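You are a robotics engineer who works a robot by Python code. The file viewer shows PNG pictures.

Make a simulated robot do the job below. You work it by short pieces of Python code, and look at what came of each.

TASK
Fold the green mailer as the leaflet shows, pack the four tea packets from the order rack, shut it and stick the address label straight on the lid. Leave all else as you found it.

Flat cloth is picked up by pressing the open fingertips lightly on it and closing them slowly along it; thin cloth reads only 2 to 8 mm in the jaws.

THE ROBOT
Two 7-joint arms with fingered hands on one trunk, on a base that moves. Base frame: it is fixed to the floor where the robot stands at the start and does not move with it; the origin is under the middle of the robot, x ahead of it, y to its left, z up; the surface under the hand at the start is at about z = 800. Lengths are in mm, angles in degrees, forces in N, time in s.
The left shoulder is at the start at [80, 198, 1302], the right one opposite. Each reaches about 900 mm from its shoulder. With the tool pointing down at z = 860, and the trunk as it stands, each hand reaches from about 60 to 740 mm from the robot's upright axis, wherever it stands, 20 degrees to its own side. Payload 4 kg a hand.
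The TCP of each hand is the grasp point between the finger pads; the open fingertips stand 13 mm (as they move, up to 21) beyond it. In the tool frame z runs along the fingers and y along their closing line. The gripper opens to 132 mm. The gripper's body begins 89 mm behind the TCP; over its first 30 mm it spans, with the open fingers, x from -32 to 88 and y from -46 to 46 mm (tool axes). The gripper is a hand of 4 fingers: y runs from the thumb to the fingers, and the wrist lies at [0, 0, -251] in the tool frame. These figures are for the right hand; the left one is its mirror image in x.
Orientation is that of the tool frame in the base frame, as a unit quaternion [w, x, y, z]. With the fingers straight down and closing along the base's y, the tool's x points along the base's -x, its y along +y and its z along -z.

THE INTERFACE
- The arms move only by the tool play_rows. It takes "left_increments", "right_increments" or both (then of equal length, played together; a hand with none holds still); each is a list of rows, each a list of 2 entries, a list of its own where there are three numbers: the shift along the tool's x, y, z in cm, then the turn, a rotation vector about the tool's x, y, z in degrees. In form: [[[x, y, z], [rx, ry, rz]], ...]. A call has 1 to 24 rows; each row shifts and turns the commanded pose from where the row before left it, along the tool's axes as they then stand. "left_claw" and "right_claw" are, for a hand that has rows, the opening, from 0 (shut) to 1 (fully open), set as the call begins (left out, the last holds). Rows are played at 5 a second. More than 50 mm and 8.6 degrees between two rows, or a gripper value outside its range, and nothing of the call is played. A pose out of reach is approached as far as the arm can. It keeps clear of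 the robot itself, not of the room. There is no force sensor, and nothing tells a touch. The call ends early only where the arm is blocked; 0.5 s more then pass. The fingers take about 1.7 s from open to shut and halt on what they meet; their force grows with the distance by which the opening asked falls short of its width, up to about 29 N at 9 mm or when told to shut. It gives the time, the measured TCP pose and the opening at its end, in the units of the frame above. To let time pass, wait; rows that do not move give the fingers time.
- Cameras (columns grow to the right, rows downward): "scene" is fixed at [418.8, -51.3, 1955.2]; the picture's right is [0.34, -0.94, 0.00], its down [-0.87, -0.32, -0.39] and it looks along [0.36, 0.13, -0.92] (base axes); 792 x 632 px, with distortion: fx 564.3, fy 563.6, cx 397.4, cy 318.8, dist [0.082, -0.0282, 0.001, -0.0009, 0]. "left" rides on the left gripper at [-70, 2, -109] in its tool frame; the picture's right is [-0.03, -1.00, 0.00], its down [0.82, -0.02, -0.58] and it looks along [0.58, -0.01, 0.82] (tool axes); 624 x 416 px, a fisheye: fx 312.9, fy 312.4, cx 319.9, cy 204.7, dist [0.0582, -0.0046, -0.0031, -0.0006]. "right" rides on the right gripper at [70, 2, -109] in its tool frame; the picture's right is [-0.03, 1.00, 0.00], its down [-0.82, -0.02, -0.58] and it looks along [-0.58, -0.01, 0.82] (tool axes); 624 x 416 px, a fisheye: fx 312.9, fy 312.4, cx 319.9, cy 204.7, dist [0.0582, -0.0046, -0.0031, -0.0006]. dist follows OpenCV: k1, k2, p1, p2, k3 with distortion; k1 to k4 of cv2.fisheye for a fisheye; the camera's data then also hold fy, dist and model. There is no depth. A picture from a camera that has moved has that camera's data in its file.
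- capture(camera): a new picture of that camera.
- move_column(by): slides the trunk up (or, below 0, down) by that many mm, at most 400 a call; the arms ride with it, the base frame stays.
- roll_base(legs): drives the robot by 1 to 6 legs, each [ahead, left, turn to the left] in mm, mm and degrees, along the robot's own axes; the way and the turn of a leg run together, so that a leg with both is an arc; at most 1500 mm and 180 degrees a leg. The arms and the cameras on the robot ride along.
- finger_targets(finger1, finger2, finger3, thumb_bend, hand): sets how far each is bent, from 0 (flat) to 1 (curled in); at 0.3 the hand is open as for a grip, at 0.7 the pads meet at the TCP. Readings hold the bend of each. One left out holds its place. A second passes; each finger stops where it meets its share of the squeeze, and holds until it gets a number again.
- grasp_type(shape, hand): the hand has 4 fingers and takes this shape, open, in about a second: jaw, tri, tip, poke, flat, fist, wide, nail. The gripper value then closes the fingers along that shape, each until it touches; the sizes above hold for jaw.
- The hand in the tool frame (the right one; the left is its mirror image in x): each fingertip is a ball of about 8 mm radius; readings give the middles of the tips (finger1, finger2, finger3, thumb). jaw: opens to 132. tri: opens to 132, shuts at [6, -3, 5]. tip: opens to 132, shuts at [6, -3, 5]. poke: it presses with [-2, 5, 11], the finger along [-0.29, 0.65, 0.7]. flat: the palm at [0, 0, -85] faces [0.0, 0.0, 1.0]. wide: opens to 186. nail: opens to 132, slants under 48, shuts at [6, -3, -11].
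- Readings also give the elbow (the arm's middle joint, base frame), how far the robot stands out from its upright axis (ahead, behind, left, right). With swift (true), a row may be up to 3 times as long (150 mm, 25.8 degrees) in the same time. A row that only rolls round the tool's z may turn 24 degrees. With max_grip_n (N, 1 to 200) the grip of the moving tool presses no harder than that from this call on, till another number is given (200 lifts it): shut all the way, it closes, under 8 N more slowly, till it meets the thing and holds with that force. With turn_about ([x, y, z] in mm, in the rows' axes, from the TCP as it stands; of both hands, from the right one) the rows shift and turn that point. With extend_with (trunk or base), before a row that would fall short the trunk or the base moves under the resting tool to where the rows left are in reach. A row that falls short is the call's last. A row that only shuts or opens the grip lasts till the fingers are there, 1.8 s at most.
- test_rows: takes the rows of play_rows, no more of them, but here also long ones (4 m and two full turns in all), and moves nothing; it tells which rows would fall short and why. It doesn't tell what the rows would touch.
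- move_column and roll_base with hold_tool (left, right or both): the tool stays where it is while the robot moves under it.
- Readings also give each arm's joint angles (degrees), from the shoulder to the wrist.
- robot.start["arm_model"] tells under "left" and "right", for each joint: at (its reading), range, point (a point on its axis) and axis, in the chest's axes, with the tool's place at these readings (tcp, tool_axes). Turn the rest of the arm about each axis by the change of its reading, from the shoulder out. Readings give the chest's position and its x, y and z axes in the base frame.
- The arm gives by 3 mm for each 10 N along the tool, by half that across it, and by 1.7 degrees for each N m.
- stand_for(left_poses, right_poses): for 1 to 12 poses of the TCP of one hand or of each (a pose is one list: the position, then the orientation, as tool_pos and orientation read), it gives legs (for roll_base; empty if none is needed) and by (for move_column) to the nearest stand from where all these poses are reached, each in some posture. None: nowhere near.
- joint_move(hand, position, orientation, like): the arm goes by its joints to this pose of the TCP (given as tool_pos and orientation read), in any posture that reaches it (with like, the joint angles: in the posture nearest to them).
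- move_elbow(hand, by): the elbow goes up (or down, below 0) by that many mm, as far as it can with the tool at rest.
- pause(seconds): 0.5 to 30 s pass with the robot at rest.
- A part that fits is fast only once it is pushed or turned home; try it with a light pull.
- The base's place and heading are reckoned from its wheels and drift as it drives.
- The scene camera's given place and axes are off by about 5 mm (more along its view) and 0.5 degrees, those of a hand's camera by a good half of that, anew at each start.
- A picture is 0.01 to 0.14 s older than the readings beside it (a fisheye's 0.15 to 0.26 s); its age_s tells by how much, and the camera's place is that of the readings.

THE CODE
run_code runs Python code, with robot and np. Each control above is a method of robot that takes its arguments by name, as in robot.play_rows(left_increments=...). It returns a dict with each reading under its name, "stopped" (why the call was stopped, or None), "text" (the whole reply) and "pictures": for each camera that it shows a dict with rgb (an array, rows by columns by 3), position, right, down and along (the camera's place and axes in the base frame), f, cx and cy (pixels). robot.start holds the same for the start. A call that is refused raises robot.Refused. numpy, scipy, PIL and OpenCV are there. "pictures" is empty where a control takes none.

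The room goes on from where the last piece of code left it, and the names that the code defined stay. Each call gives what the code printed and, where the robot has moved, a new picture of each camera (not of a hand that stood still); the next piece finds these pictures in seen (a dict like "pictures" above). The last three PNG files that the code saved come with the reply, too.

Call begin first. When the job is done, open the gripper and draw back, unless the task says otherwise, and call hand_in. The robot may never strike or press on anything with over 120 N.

Request:
begin()

```text
The code runs in /workdir/runs/start0.
time: 0.0
left_tool_pos: [409.6, 357.6, 973.8]
left_orientation: [0.0, 0.0, 1.0, 0.0]
left_opening: 131.9
left_shape: jaw
left_bend: [0.3, 0.3, 0.3, 0.3]
left_fingertips: [[-18.3, 73.6, 4.7], [18.5, 74.2, 5.3], [17.8, -74.2, 4.4], [-18.2, -73.2, 4.3]]
left_joint angles: [25.7, -35.9, 97.0, 57.0, 72.4, -162.0, 136.7]
left_elbow: [139.3, 225.9, 1116.3]
right_tool_pos: [588.7, 38.5, 972.8]
right_orientation: [0.0, 0.0, 1.0, 0.0]
right_opening: 131.7
right_shape: jaw
right_bend: [0.3, 0.3, 0.3, 0.3]
right_fingertips: [[17.7, 73.6, 4.0], [-18.0, 74.3, 4.5], [-17.9, -74.0, 4.9], [17.4, -74.4, 4.8]]
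right_joint angles: [-24.9, 31.4, 36.9, 47.1, 115.6, 153.1, 50.5]
right_elbow: [312.1, -87.8, 1131.4]
trunk travel left (down, up): [-712.0, 128.0]
robot x, y, heading: [1.3, 0.2, 0.1]
stands out: [649.0, 275.0, 439.0, 281.0]
chest position: [12.9, 6.3, 1303.4]
chest axes: [[1.0, 0.0003, -0.0098], [-0.0004, 1.0, -0.0048], [0.0098, 0.0048, 0.9999]]
at 0 s; pictures: scene, right, left
```

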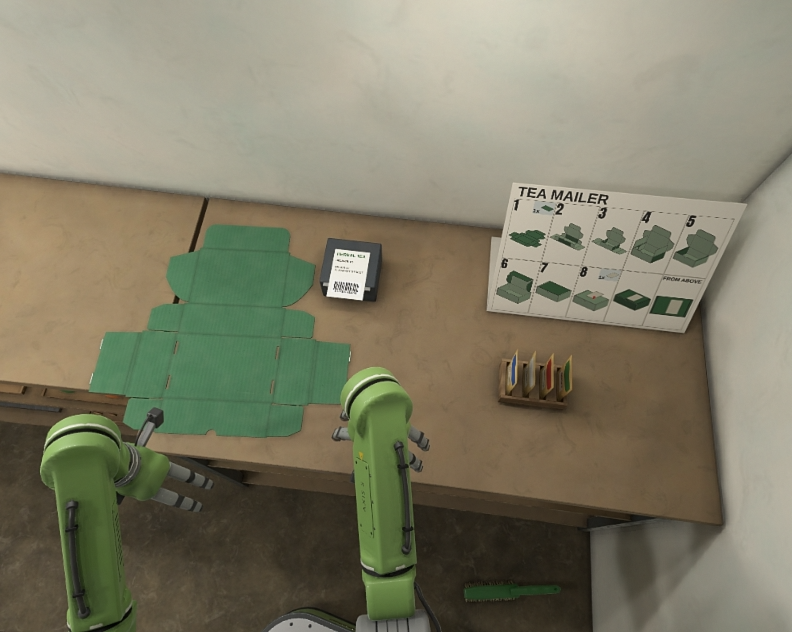

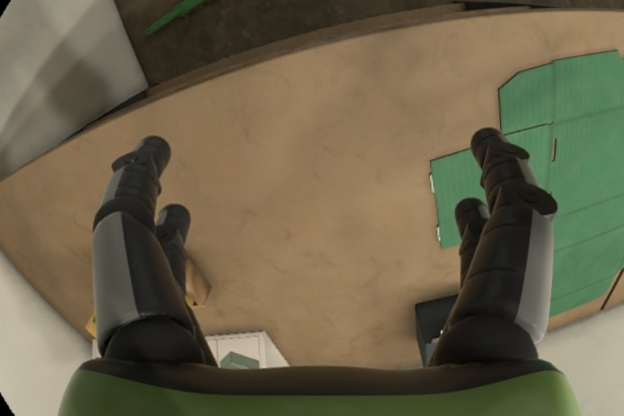

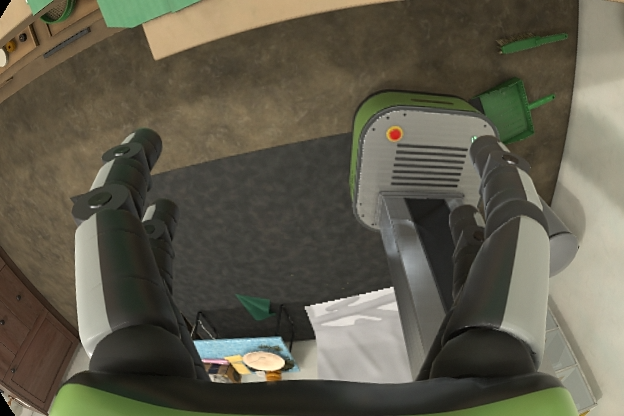

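```python
import numpy as np, cv2
from PIL import Image
S=robot.start
print(S.keys())
p=S['pictures']['scene']
print({k:(v if k!='rgb' else v.shape) for k,v in p.items()})
print({k:(v if k!='rgb' else v.shape) for k,v in S['pictures']['right'].items()})
def crop(img,x0,y0,x1,y1,s,name):
    im=Image.fromarray(img[y0:y1,x0:x1]).resize((int((x1-x0)*s),int((y1-y0)*s)),Image.LANCZOS); im.save(name)
crop(p['rgb'],480,170,760,345,5,'a.png')
crop(p['rgb'],70,200,400,460,4,'b.png')
crop(p['rgb'],480,330,600,430,7,'c.png')
print(S['arm_model'])
```

```text
dict_keys(['stopped', 'text', 'time', 'left_tool_pos', 'left_orientation', 'left_opening', 'left_shape', 'left_bend', 'left_fingertips', 'left_joint angles', 'left_elbow', 'right_tool_pos', 'right_orientation', 'right_opening', 'right_shape', 'right_bend', 'right_fingertips', 'right_joint angles', 'right_elbow', 'trunk travel left (down, up)', 'robot x, y, heading', 'stands out', 'chest position', 'chest axes', 'pictures', 'arm_model'])
{'position': array([ 418.8,  -51.3, 1955.2]), 'right': array([ 0.3437, -0.9391,  0.    ]), 'down': array([-0.8664, -0.3171, -0.3857]), 'along': array([ 0.3622,  0.1326, -0.9226]), 'f': 564.3, 'cx': 397.4, 'cy': 318.8, 'fy': 563.6, 'dist': array([ 0.082 , -0.0282,  0.001 , -0.0009,  0.    ]), 'model': 'radial', 'age_s': 0.07, 'rgb': (632, 792, 3)}
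{'position': array([ 519.6,   40.3, 1080.5]), 'right': array([0.0247, 0.9997, 0.0011]), 'down': array([ 0.8164, -0.0209,  0.5772]), 'along': array([ 0.577 , -0.0133, -0.8167]), 'f': 312.9, 'cx': 319.9, 'cy': 204.7, 'fy': 312.4, 'dist': array([ 0.0582, -0.0046, -0.0031, -0.0006]), 'model': 'fisheye', 'age_s': 0.186, 'rgb': (416, 624, 3)}
{'left': {'at': [25.69, -35.89, 97.0, 57.04, 72.39, -161.96, 136.68], 'range': [[-107.0, 107.0], [-66.0, 124.0], [-26.0, 95.0], [2.0, 147.0], [-164.0, 164.0], [-164.0, 164.0], [-172.0, 172.0]], 'point': [[66.3, 190.8, 99.8], [67.3, 191.3, -0.2], [-20.1, 149.2, -137.3], [128.6, 220.8, -185.1], [221.3, 265.4, -169.7], [385.2, 344.2, -69.8], [386.5, 344.9, -139.8]], 'axis': [[-0.0098, -0.0048, 0.9999], [0.4336, -0.9011, -0.0001], [0.4336, -0.9011, -0.0001], [0.4336, -0.9011, -0.0001], [-0.7899, -0.38, -0.4814], [-0.6394, -0.5985, 0.4826], [-0.0189, -0.0093, 0.9998]], 'slides': [False, False, False, False, False, False, False], 'tcp': [390.0, 346.6, -321.1], 'tool_axes': [[-0.9998, 0.0003, -0.0189], [0.0002, 1.0, 0.0093], [0.0189, 0.0093, -0.9998]]}, 'right': {'at': [-24.94, 31.36, 36.89, 47.13, 115.57, 153.15, 50.52], 'range': [[-107.0, 107.0], [-66.0, 124.0], [-26.0, 95.0], [2.0, 147.0], [-164.0, 164.0], [-164.0, 164.0], [-172.0, 172.0]], 'point': [[66.3, -204.3, 97.9], [67.3, -203.8, -2.1], [148.0, -166.3, -144.6], [301.8, -94.7, -171.5], [395.7, -51.0, -161.1], [564.8, 27.6, -70.2], [566.1, 28.3, -140.1]], 'axis': [[0.0098, 0.0048, -0.9999], [0.4217, -0.9067, -0.0003], [0.4217, -0.9067, -0.0003], [0.4217, -0.9067, -0.0003], [0.815, 0.3789, 0.4383], [0.5604, 0.6729, -0.4828], [0.0191, 0.0101, -0.9998]], 'slides': [False, False, False, False, False, False, False], 'tcp': [569.6, 30.1, -321.5], 'tool_axes': [[-0.9998, 0.0008, -0.0191], [0.0006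, 1.0, 0.0101], [0.0191, 0.0101, -0.9998]]}}
at 0 s; pictures: a.png, b.png, c.png
```

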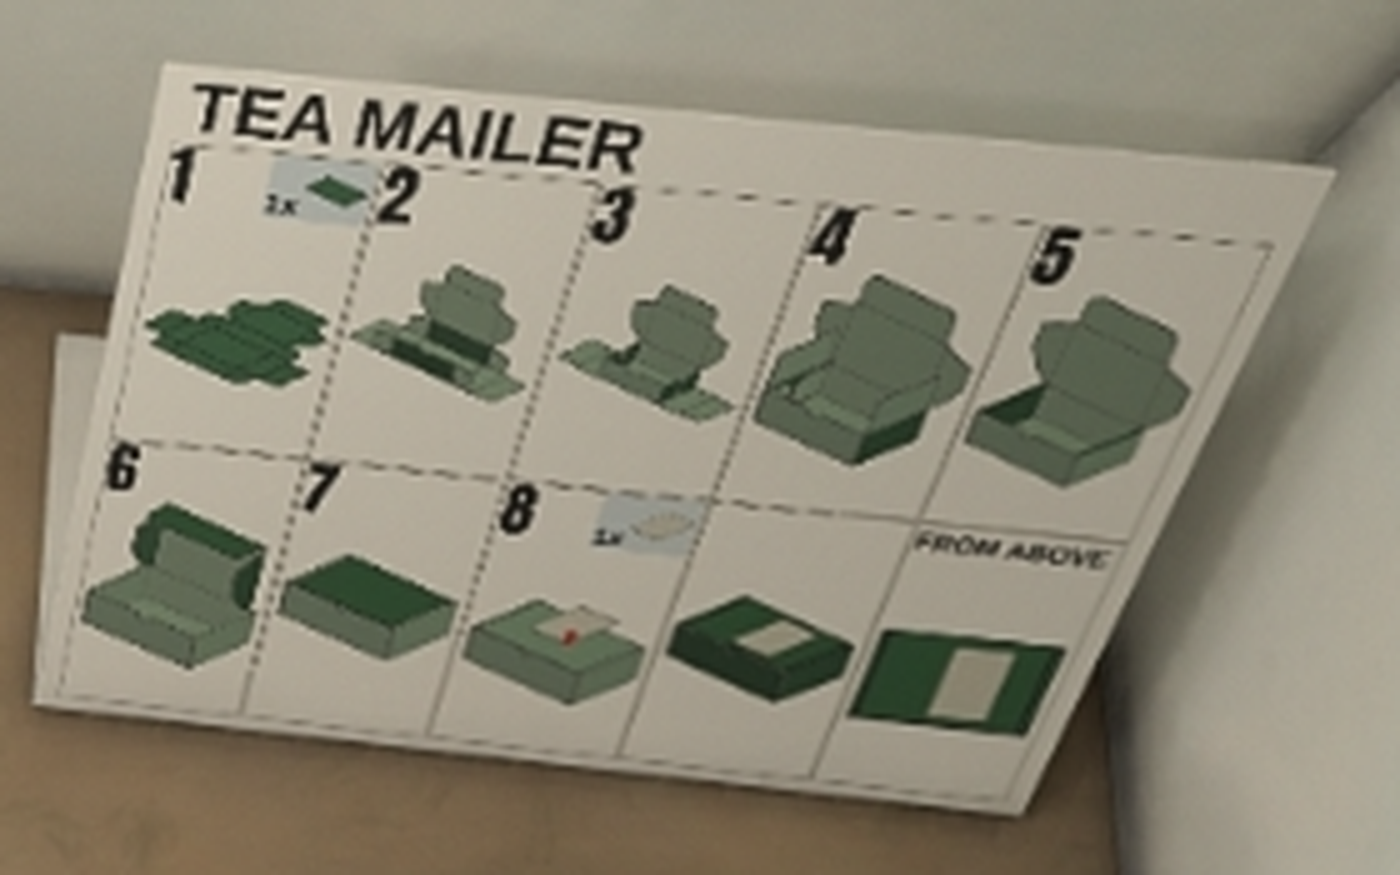

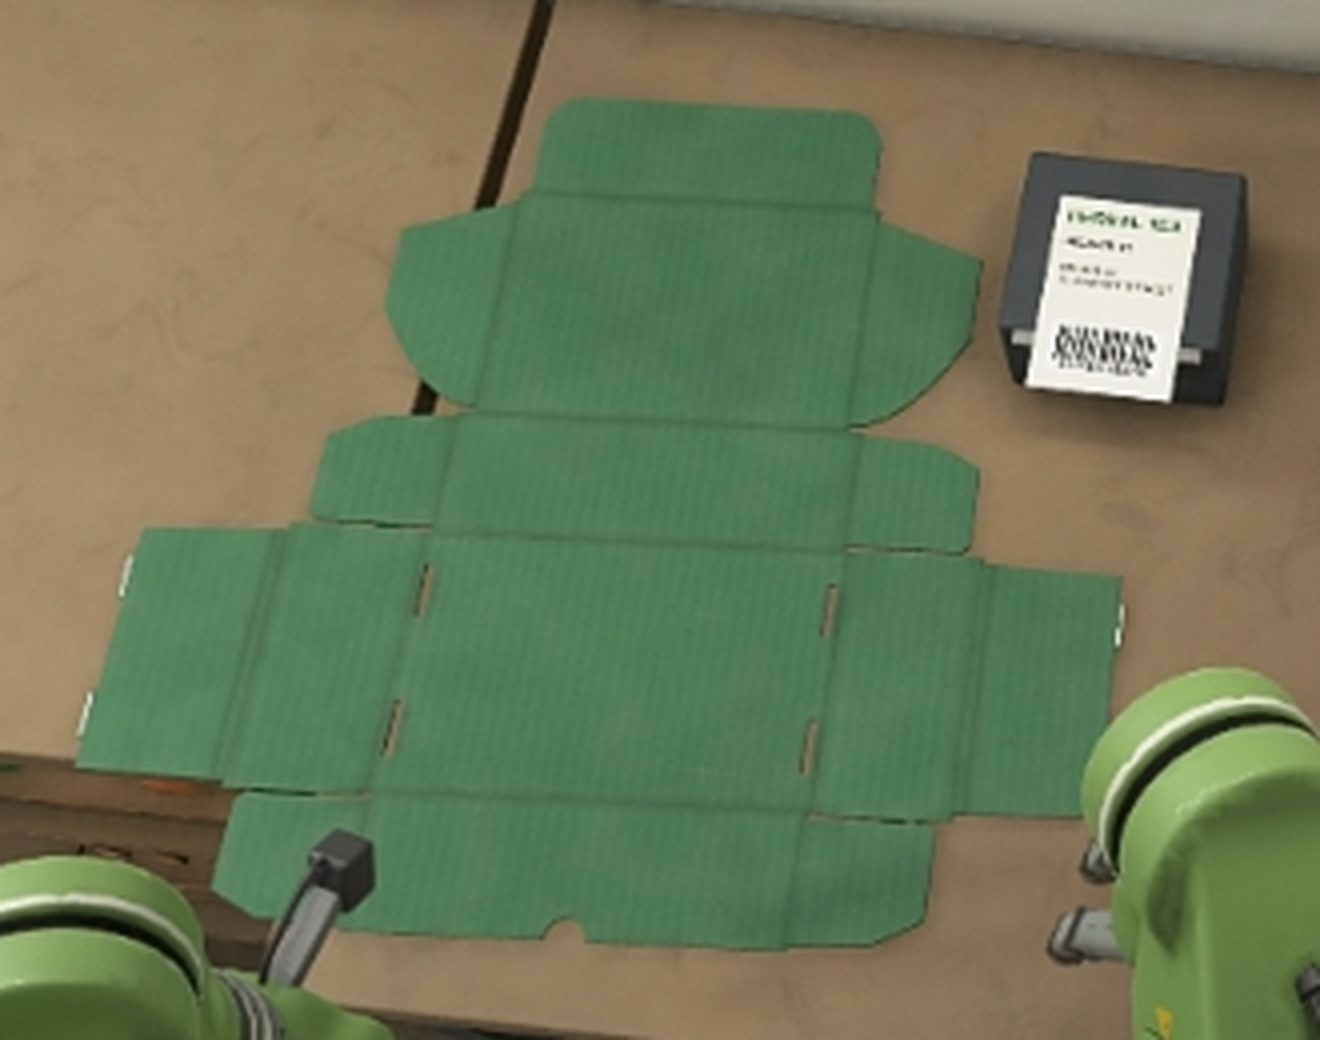

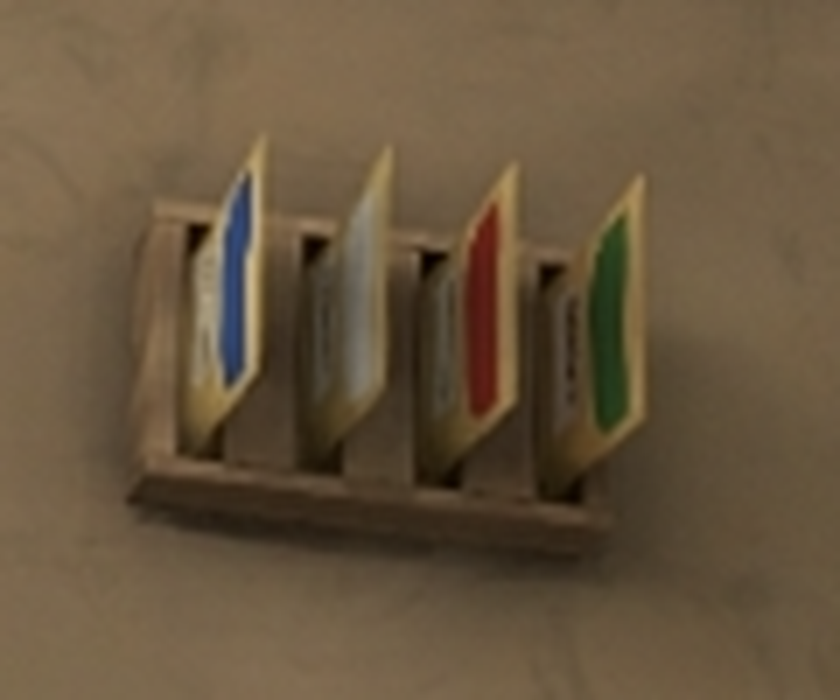

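```python
from scipy.spatial.transform import Rotation as Rot
import PIL.ImageDraw as ID
def proj(p,X):
    X=np.atleast_2d(np.array(X,float)); d=X-p['position']
    c=np.stack([d@p['right'],d@p['down'],d@p['along']],-1)
    if p['model']=='fisheye':
        r=np.hypot(c[:,0],c[:,1]); th=np.arctan2(r,c[:,2]); k=p['dist']
        td=th*(1+k[0]*th**2+k[1]*th**4+k[2]*th**6+k[3]*th**8)
        s=td/np.maximum(r,1e-9)
        u=c[:,0]*s; v=c[:,1]*s
        bad=th>1.45
        u[bad]=1e3
    else:
        x=c[:,0]/c[:,2]; y=c[:,1]/c[:,2]; k1,k2,p1,p2,k3=p['dist']; r2=x*x+y*y
        f=1+k1*r2+k2*r2*r2+k3*r2**3
        u=x*f+2*p1*x*y+p2*(r2+2*x*x); v=y*f+p1*(r2+2*y*y)+2*p2*x*y
    return np.stack([u*p['f']+p['cx'],v*p['fy']+p['cy']],-1)
def ray(p,uv):
    K=np.array([[p['f'],0,p['cx']],[0,p['fy'],p['cy']],[0,0,1]])
    if p['model']=='fisheye':
        x=(uv[0]-p['cx'])/p['f']; y=(uv[1]-p['cy'])/p['fy']; td=np.hypot(x,y); k=p['dist']; th=td
        for i in range(30):
            th=td/(1+k[0]*th**2+k[1]*th**4+k[2]*th**6+k[3]*th**8)
        c=np.array([x/max(td,1e-9)*np.sin(th),y/max(td,1e-9)*np.sin(th),np.cos(th)])
    else:
        q=cv2.undistortPoints(np.array([[uv]],float),K,np.array(p['dist']))[0,0]; c=np.array([q[0],q[1],1])
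    d=c[0]*p['right']+c[1]*p['down']+c[2]*p['along']
    return d/np.linalg.norm(d)
def onz(p,uv,z):
    d=ray(p,uv); return p['position']+d*(z-p['position'][2])/d[2]
def tri(obs):
    A=np.zeros((3,3));b=np.zeros(3)
    for p,uv in obs:
        d=ray(p,uv);M=np.eye(3)-np.outer(d,d);A+=M;b+=M@p['position']
    X=np.linalg.solve(A,b)
    return X,[round(float(np.linalg.norm(np.cross(X-p['position'],ray(p,uv)))),1) for p,uv in obs]
def ortho(p,O,ex,ey,u0,u1,v0,v1,s,name=None,grid=50):
    # image right = ex, image up = ey
    us=np.arange(u0,u1,1/s); vs=np.arange(v1,v0,-1/s)
    U,V=np.meshgrid(us,vs)
    X=np.array(O)+U.reshape(-1,1)*np.array(ex)+V.reshape(-1,1)*np.array(ey)
    uv=proj(p,X).reshape(U.shape+(2,)).astype(np.float32)
    img=cv2.remap(p['rgb'],uv[...,0],uv[...,1],cv2.INTER_CUBIC)
    im=Image.fromarray(img); d=ID.Draw(im,'RGBA')
    if grid:
        for u in np.arange(np.ceil(u0/grid)*grid,u1,grid):
            d.line([((u-u0)*s,0),((u-u0)*s,im.size[1])],fill=(255,255,0,70)); d.text(((u-u0)*s+2,2),str(int(u)),fill=(255,255,0,255))
        for v in np.arange(np.ceil(v0/grid)*grid,v1,grid):
            d.line([(0,(v1-v)*s),(im.size[0],(v1-v)*s)],fill=(255,255,0,70)); d.text((2,(v1-v)*s+2),str(int(v)),fill=(255,255,0,255))
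    if name: im.save(name)
    return im
sc0=S['pictures']['scene']
ortho(sc0,[0,0,800],[0,-1,0],[1,0,0],-900,700,200,1400,1,'a.png',100)
```

```text
at 0 s; pictures: a.png
```

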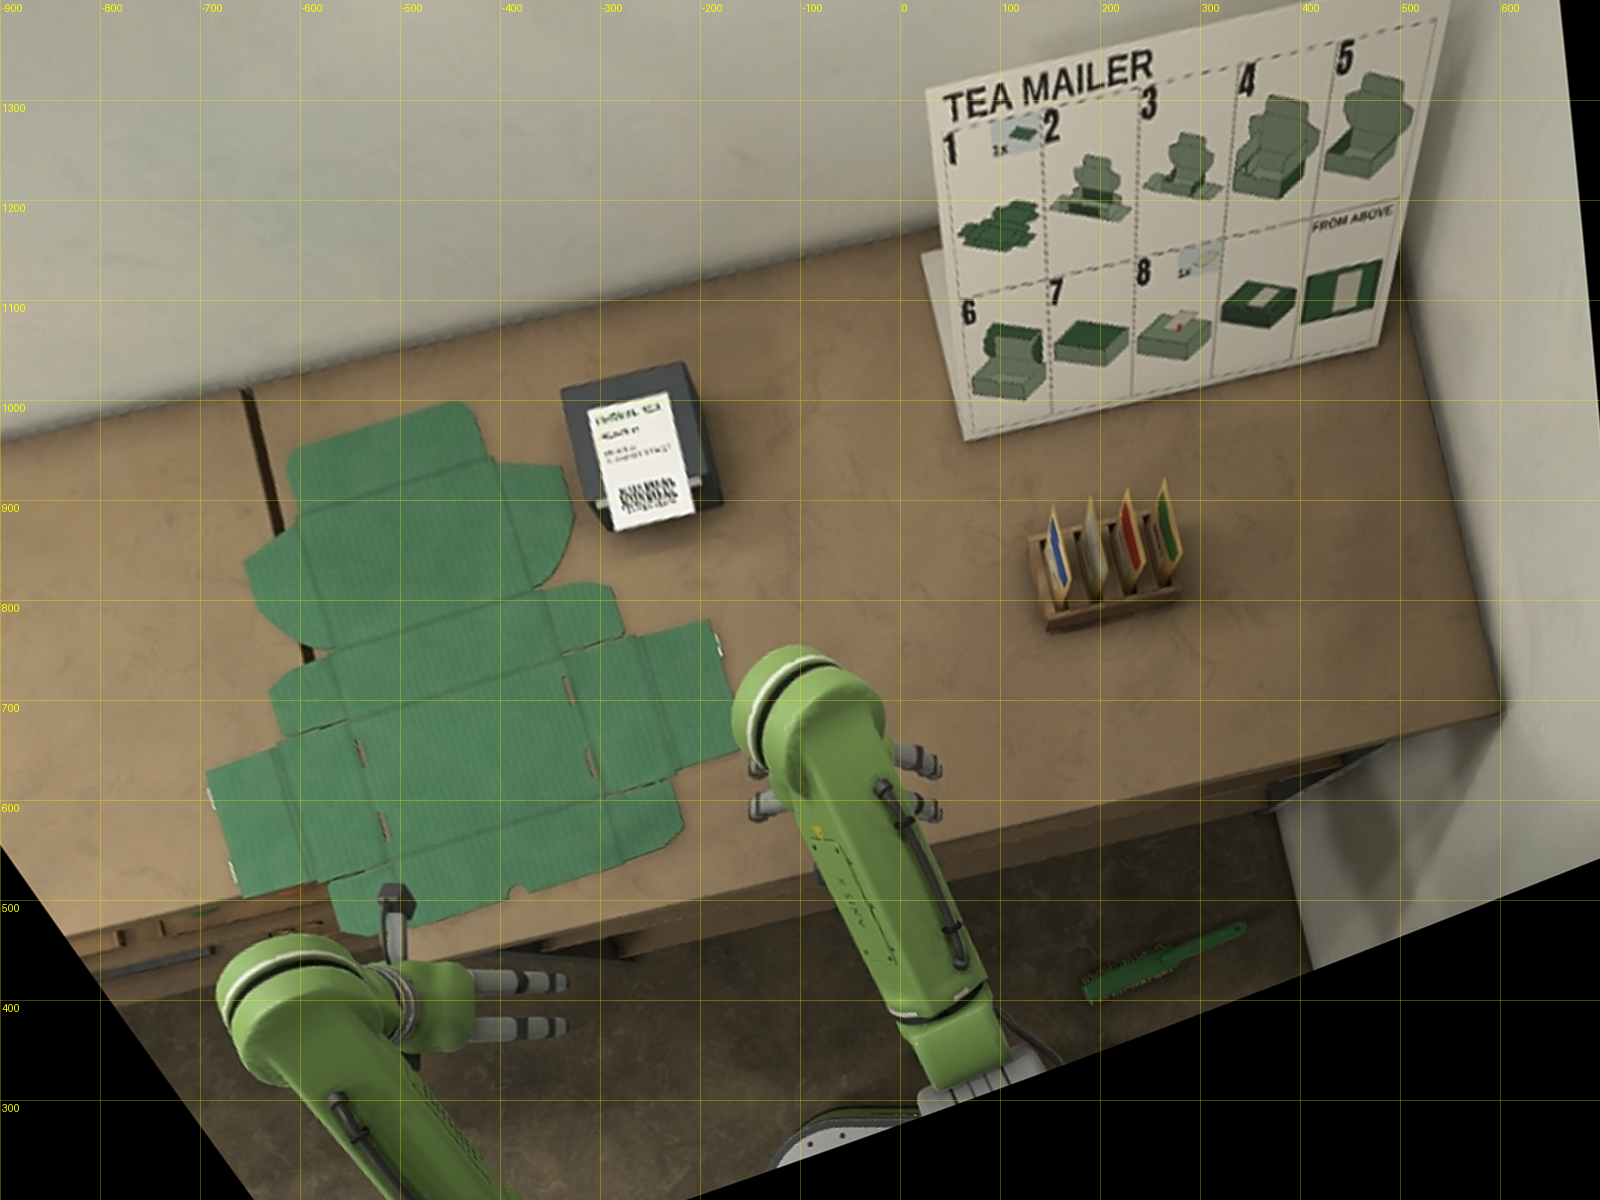

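```python
a=np.radians(16.5)
ex=np.array([np.sin(a),-np.cos(a),0]); ey=np.array([np.cos(a),np.sin(a),0])
O=np.array([642,425,802.])
ortho(sc0,O,ex,ey,-300,340,-160,380,2.3,'a.png',20)
```

```text
at 0 s; pictures: a.png
```

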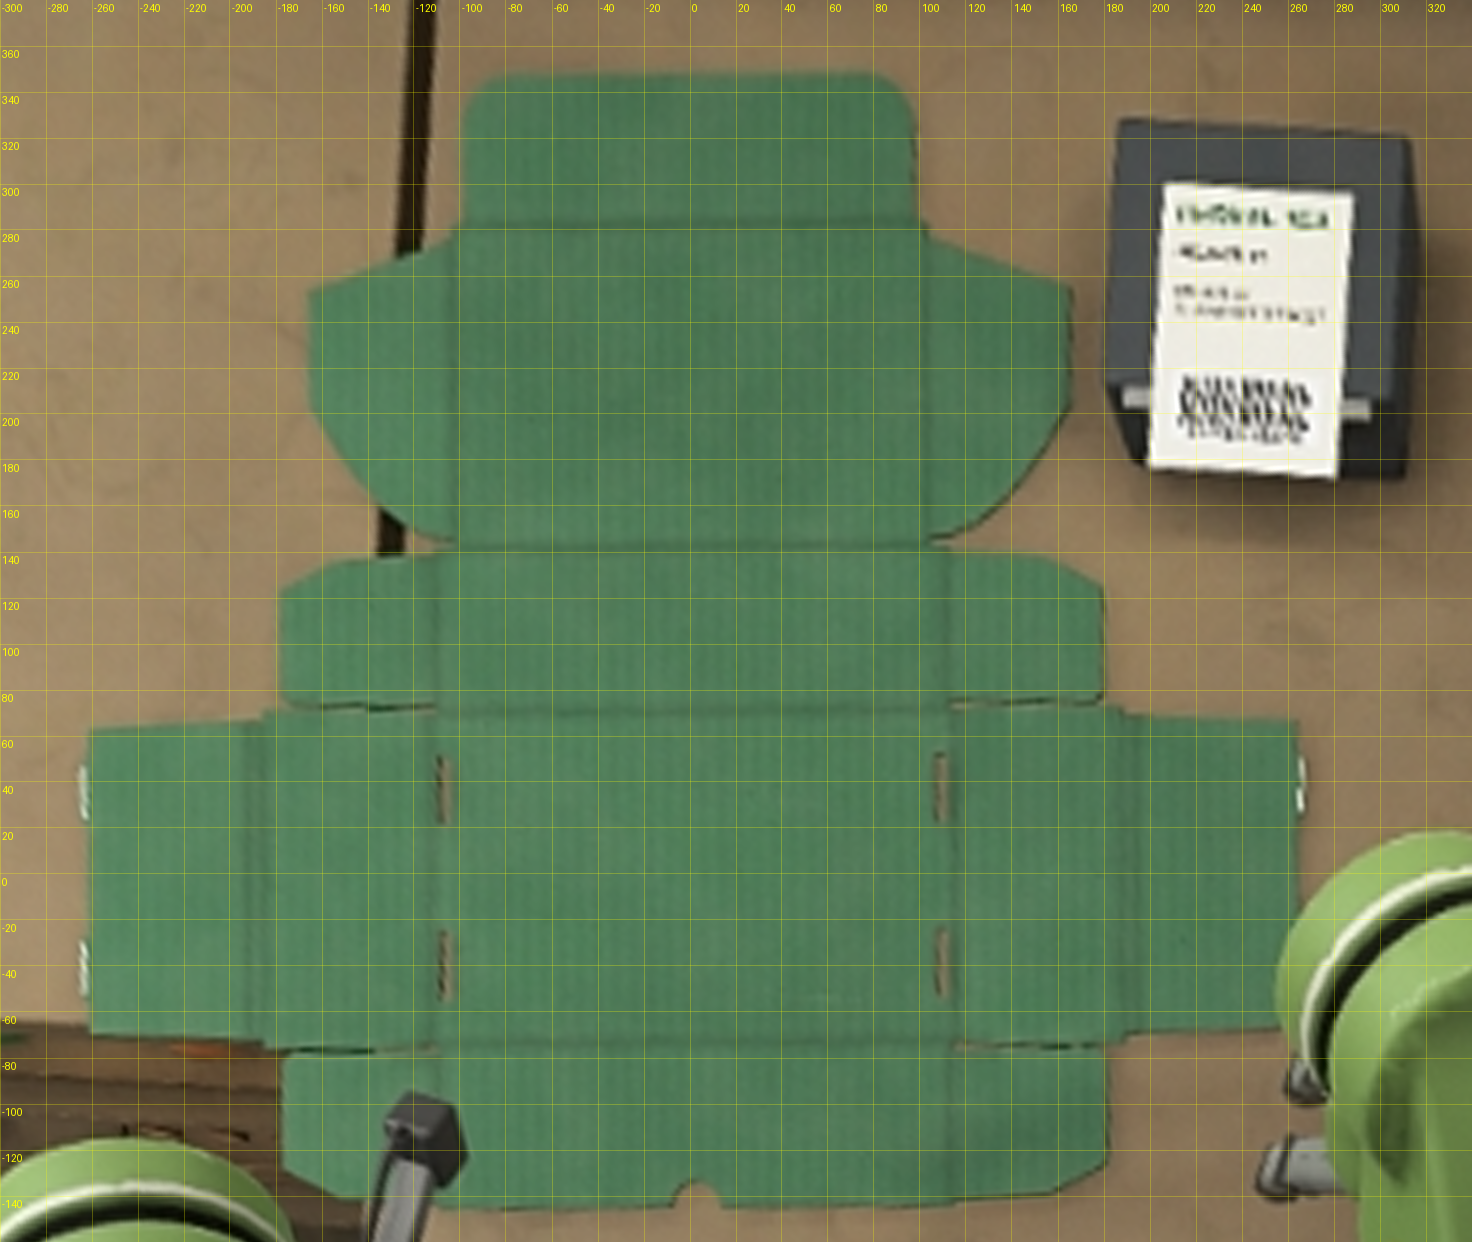

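```python
import time
last=dict(S)
def q2R(q): return Rot.from_quat([q[1],q[2],q[3],q[0]]).as_matrix()
def R2q(R):
    q=Rot.from_matrix(R).as_quat(); return [float(q[3]),float(q[0]),float(q[1]),float(q[2])]
def meas(h): return np.array(last[h+'_tool_pos'],float), q2R(last[h+'_orientation'])
cmd={h:meas(h) for h in ('left','right')}
def upd(r):
    for k,v in r.items():
        if k!='pictures': last[k]=v
    if r.get('stopped'): print('STOPPED:',r['stopped'])
    return r
def sync(h=None):
    for hh in ([h] if h else ['left','right']): cmd[hh]=meas(hh)
def unit(v): v=np.array(v,float); return v/np.linalg.norm(v)
def RZY(z,y):
    z=unit(z); y=np.array(y,float); y=unit(y-z*(y@z)); return np.stack([np.cross(y,z),y,z],1)
def RZX(z,x):
    z=unit(z); x=np.array(x,float); x=unit(x-z*(x@z)); return np.stack([x,np.cross(z,x),z],1)
def rot(ax,deg): return Rot.from_rotvec(unit(ax)*np.radians(deg)).as_matrix()
def nsteps(a,b,mm,dg):
    return max(1,int(np.ceil(max(np.linalg.norm(b[0]-a[0])/mm,np.degrees(np.linalg.norm(Rot.from_matrix(a[1].T@b[1]).as_rotvec()))/dg)-1e-6)))
def interp(a,b,n):
    rv=Rot.from_matrix(a[1].T@b[1]).as_rotvec()
    return [(a[0]+(b[0]-a[0])*i/n, a[1]@Rot.from_rotvec(rv*i/n).as_matrix()) for i in range(1,n+1)]
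def torows(a,poses):
    rows=[]
    for b in poses:
        rows.append([(a[1].T@(b[0]-a[0])/10).tolist(),np.degrees(Rot.from_matrix(a[1].T@b[1]).as_rotvec()).tolist()]); a=b
    return rows
def dense(paths,mm,dg):
    hs=list(paths); n=max(len(paths[h]) for h in hs)
    cur={h:cmd[h] for h in hs}; out={h:[] for h in hs}
    for i in range(n):
        tg={h:(paths[h][i] if i<len(paths[h]) else paths[h][-1]) for h in hs}
        tg={h:(np.array(tg[h][0],float),cur[h][1] if tg[h][1] is None else tg[h][1]) for h in hs}
        k=max(nsteps(cur[h],tg[h],mm,dg) for h in hs)
        for h in hs: out[h]+=interp(cur[h],tg[h],k); cur[h]=tg[h]
    return out
def err(h):
    p,R=meas(h); return np.round(p-cmd[h][0],1), np.round(np.degrees(Rot.from_matrix(R@cmd[h][1].T).as_rotvec()),1)
def play(paths,mm=35,dg=7,claw=None,quiet=False,**kw):
    out=dense(paths,mm,dg); hs=list(out); N=len(out[hs[0]]); r=None
    for i in range(0,N,24):
        args=dict(kw)
        for h in hs:
            args[h+'_increments']=torows(cmd[h],out[h][i:i+24])
            if claw and h in claw and i==0: args[h+'_claw']=claw[h]
        r=upd(robot.play_rows(**args))
        for h in hs: cmd[h]=out[h][i:i+24][-1]
        if r.get('stopped'):
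            print(r['text'][:600]); 
            for h in hs: print(h,'err',err(h)); sync(h)
            return False
    if not quiet:
        for h in hs: print(h,'at',np.round(meas(h)[0],1),'err',*err(h),'open',last[h+'_opening'])
    return True
def test(paths,mm=40,dg=8):
    hs=list(paths); args={}
    for h in hs: args[h+'_increments']=torows(cmd[h],[(np.array(p,float),R) for p,R in paths[h]])
    r=robot.test_rows(**args); return r['text']
def cap(c):
    r=robot.capture(camera=c); upd(r); return r['pictures'][c]
Rl=RZX([np.cos(np.radians(5)),np.sin(np.radians(5)),-0.15],[0,0,1])
print(test({'right':[([850,-290,1040],Rl)]}))
print(robot.stand_for(right_poses=[[850,-290,1040]+R2q(Rl)])['text'])
```

```text
right hand would fall short: row 1 (row 1: joint 5 at its end (1 is at the shoulder); short by 300.0 mm and 124.0 degrees; another posture of the arm reaches the last pose; with extend_with the robot looks for a place from which the rows are in reach)
right fingertips at the last pose, as now bent (base frame): [[862.0, -363.0, 1057.0], [857.0, -364.0, 1021.0], [844.0, -216.0, 1021.0], [849.0, -216.0, 1057.0]]
legs: [[75.0, 0.0, 0.0]]
by: 0.0
at 0 s; pictures: scene
```

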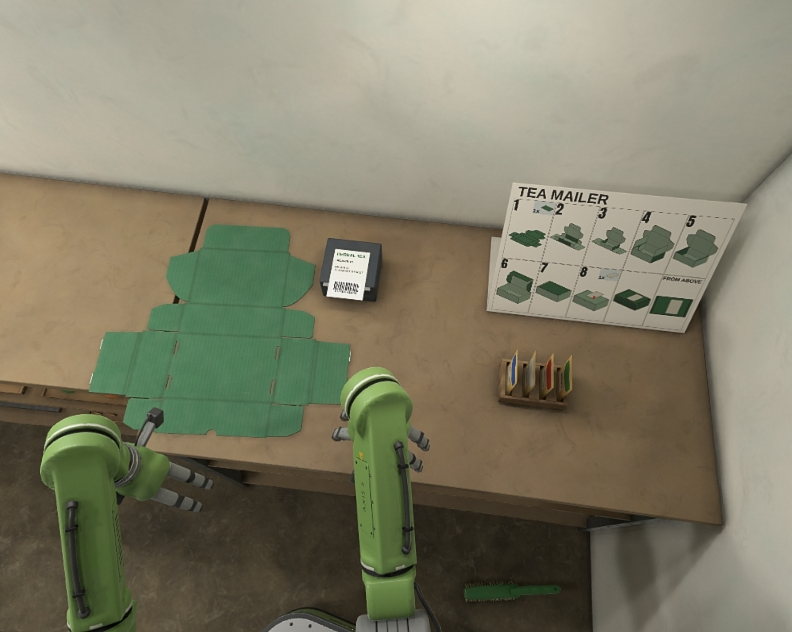

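```python
AM=S['arm_model']
def chest():
    return np.array(last['chest position'],float), np.array(last['chest axes'],float).T
def fk_c(h,q,full=False):
    m=AM[h]; R=np.eye(3); t=np.zeros(3); pts=[]; axs=[]
    for i in range(7):
        a=unit(m['axis'][i]); p=np.array(m['point'][i]); 
        pts.append(R@p+t); axs.append(R@a)
        Ri=Rot.from_rotvec(a*np.radians(q[i]-m['at'][i])).as_matrix()
        t=R@(p-Ri@p)+t; R=R@Ri
    T=np.array(m['tool_axes']).T
    U,_,Vt=np.linalg.svd(T); T=U@Vt
    if full: return R@np.array(m['tcp'])+t,R@T,np.array(pts),np.array(axs)
    return R@np.array(m['tcp'])+t,R@T
def fk(h,q,ch=None):
    c,C=ch or chest(); p,R,pts,axs=fk_c(h,q,True); return c+C@p,C@R,c+pts@C.T,axs@C.T
for h in ('left','right'):
    p,R,pts,axs=fk(h,S[h+'_joint angles']); print(h,p.round(1),R.round(3),pts.round(0),sep='\n')
def ik(h,P,R,q0,ch=None,iters=80,margin=3):
    lo=np.array(AM[h]['range'])[:,0]+margin; hi=np.array(AM[h]['range'])[:,1]-margin
    q=np.clip(np.array(q0,float),lo,hi)
    for it in range(iters):
        p,Rc,pts,axs=fk(h,q,ch)
        e=np.r_[(P-p),200*Rot.from_matrix(R@Rc.T).as_rotvec()]
        if np.linalg.norm(e)<0.3: break
        J=np.r_[np.cross(axs,p-pts).T,200*axs.T]
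        free=np.ones(7,bool)
        for k in range(3):
            Jf=J*free
            dq=np.degrees(Jf.T@np.linalg.solve(Jf@Jf.T+25*np.eye(6),e))
            b=((q<=lo)&(dq<0))|((q>=hi)&(dq>0))
            if not b.any(): break
            free&=~b
        dq*=min(1,20/max(np.abs(dq).max(),1e-9))
        q=np.clip(q+dq,lo,hi)
    return q,float(np.linalg.norm(e))
def iks(h,P,R,n=20,ch=None,seed=0):
    rg=np.random.default_rng(seed); rr=np.array(AM[h]['range']); out=[]
    for i in range(n):
        q0=rr[:,0]+(rr[:,1]-rr[:,0])*rg.random(7)
        q,e=ik(h,np.array(P,float),R,q0,ch)
        if e<1: out.append(q)
    return out
t=time.time()
Rl=RZX([np.cos(np.radians(5)),np.sin(np.radians(5)),-0.3],[0,0,1])
for q in iks('right',[820,-290,1020],Rl): print(q.round(0))
print(time.time()-t)
```

```text
left
[399.4 351.5 976.6]
[[-1.    -0.     0.008]
 [-0.     1.     0.004]
 [-0.008  0.004 -1.   ]]
[[  80.  198. 1402.]
 [  80.  198. 1302.]
 [  -9.  155. 1166.]
 [ 140.  226. 1116.]
 [ 232.  271. 1130.]
 [ 397.  350. 1228.]
 [ 398.  351. 1158.]]
right
[579.8  34.7 976.5]
[[-1.    -0.     0.01 ]
 [ 0.     1.     0.005]
 [-0.01   0.005 -1.   ]]
[[  80. -198. 1402.]
 [  80. -197. 1302.]
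 [ 160. -161. 1158.]
 [ 313.  -89. 1130.]
 [ 407.  -46. 1139.]
 [ 577.   33. 1228.]
 [ 578.   34. 1158.]]
[  13.   13.   65.   10. -138.   27. -148.]
[  13.   21.   26.   56. -160.   40. -132.]
[  13.   24.   19.   62. -161.   42. -131.]
[  13.   13.   68.    5. -134.   25. -152.]
[ 13.  13.  67.   7.  58. -26.  42.]
[  13.   22.   24.   58. -160.   41. -131.]
[  13.   15.   44.   39. -154.   35. -135.]
[ 13.  22.  24.  58.  41. -41.  70.]
[ 13.  16.  41.  43.  43. -37.  64.]
1.455496072769165
at 0 s; pictures: none, as the robot has not moved
```

```python
R0=meas('right')[1]
Rl=rot([0,1,0],-40)@R0
print(Rl.round(2))
print(test({'right':[([830,-270,1000],Rl)]}))
print(test({'right':[([790,-270,1000],Rl)]}))
```

```text
[[-0.77  0.    0.64]
 [ 0.    1.    0.  ]
 [-0.64  0.   -0.77]]
every row is in reach
right fingertips at the last pose, as now bent (base frame): [[818.0, -196.0, 985.0], [845.0, -196.0, 1008.0], [845.0, -344.0, 1008.0], [818.0, -344.0, 984.0]]
every row is in reach
right fingertips at the last pose, as now bent (base frame): [[778.0, -196.0, 985.0], [805.0, -196.0, 1008.0], [805.0, -344.0, 1007.0], [778.0, -344.0, 984.0]]
at 0 s; pictures: scene
```

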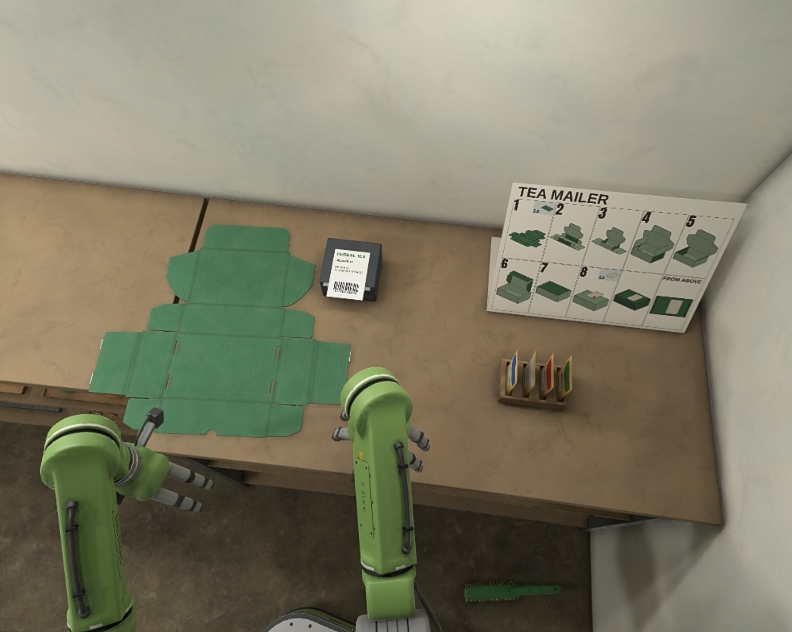

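```python
play({'right':[([620,0,1020],R0),([840,-270,1020],Rl)]})
pl=cap('right')
B=onz(sc0,(487,310),801); C_=onz(sc0,(685,332),801); print(B,C_)
Image.fromarray(pl['rgb'][::-1,::-1]).resize((1560,1040),Image.LANCZOS).save('a.png')
```

```text
right at [ 838.3 -269.6 1019.2] err [-1.7  0.4 -0.8] [0.2 0.  0.2] open 131.7
[960.54372215 -65.55719154 801.        ] [1056.5528623  -478.82964401  801.        ]
at 4 s; pictures: scene, right, a.png
```

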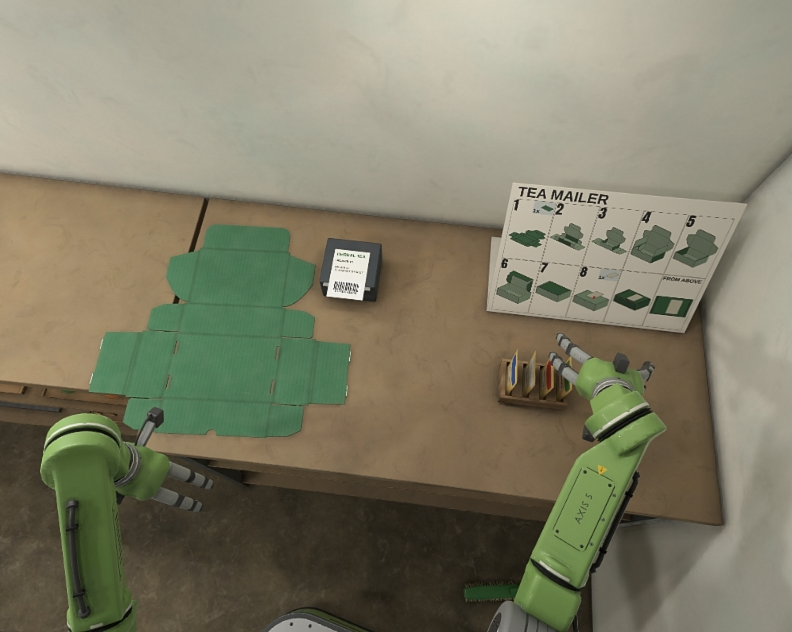

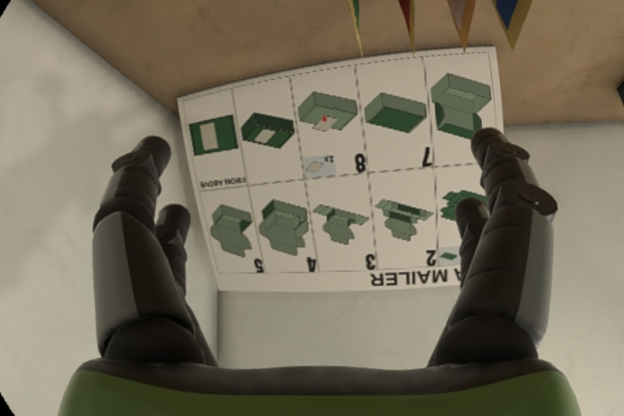

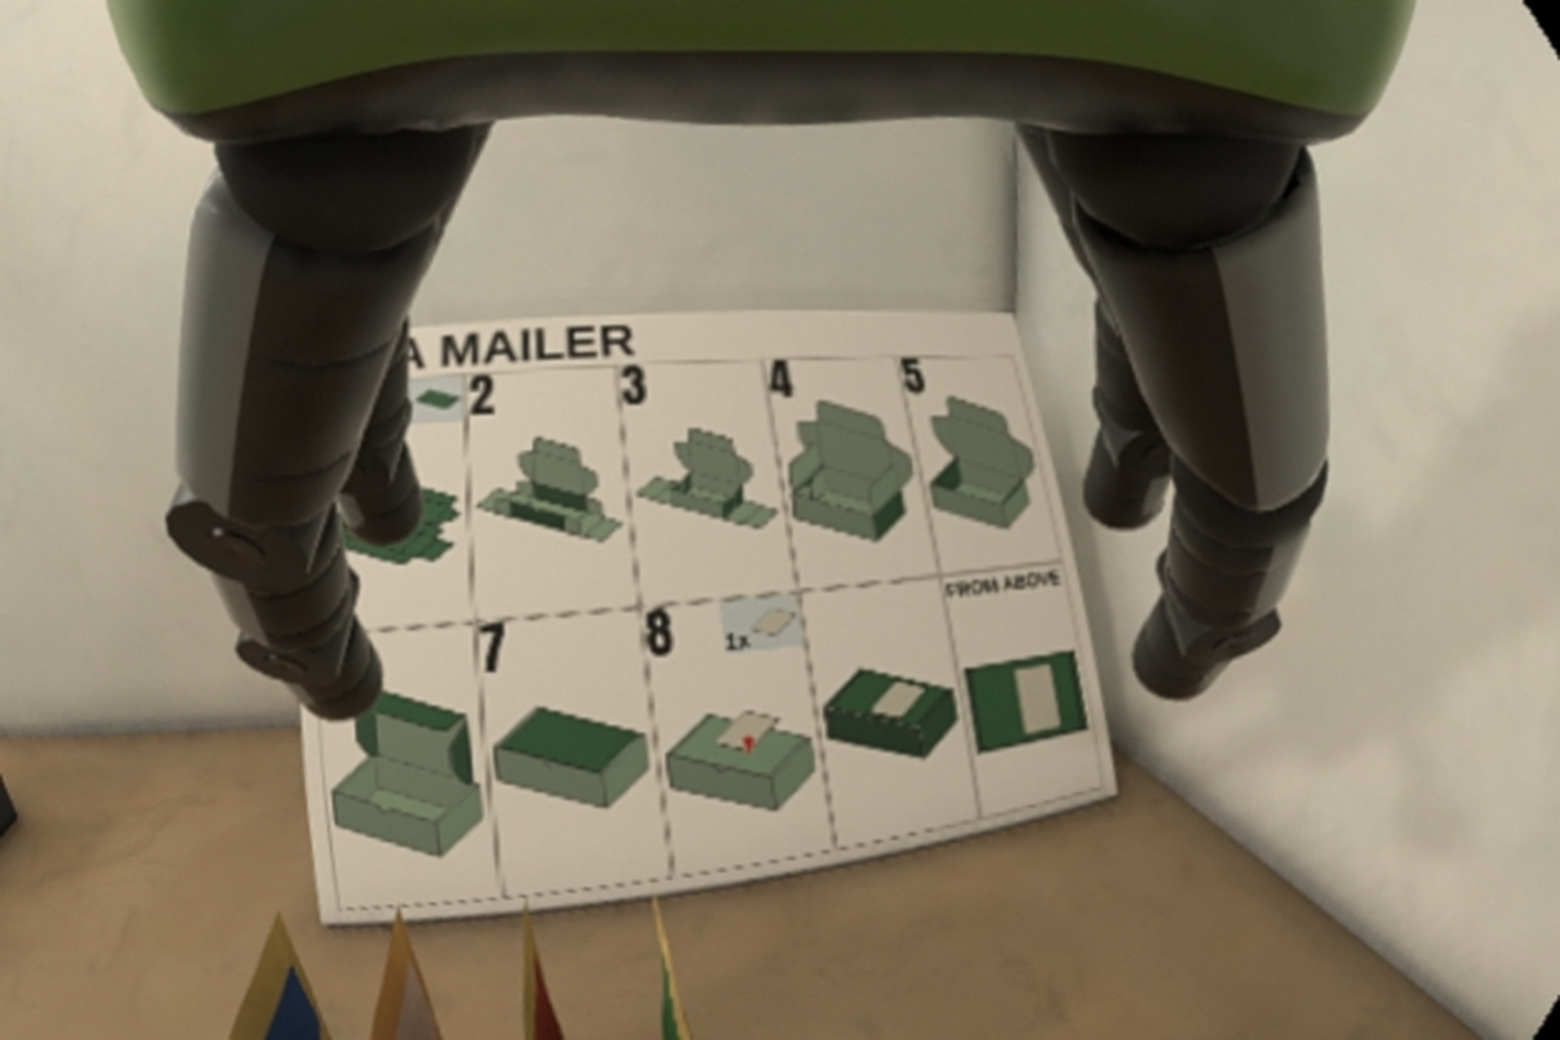

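```python
Rk=rot([0,0,1],13)@rot([0,1,0],-10)@R0
play({'right':[([740,-215,990],Rk)]})
pr1=cap('right')
play({'right':[([700,-60,960],rot([0,0,1],-45)@rot([0,1,0],-10)@R0)]})
pr2=cap('right')
def big(p,name,flip=False,s=2.4):
    im=p['rgb'][::-1,::-1] if flip else p['rgb']
    Image.fromarray(im).resize((int(im.shape[1]*s),int(im.shape[0]*s)),Image.LANCZOS).save(name)
big(pr1,'a.png');big(pr2,'b.png')
```

```text
right at [ 738.3 -216.   990.9] err [-1.7 -1.   0.9] [ 0.   0.1 -0.1] open 131.7
right at [699.9 -60.7 961.4] err [-0.1 -0.7  1.4] [-0.1 -0.3 -0.1] open 131.7
at 8 s; pictures: scene, right, a.png, b.png
```

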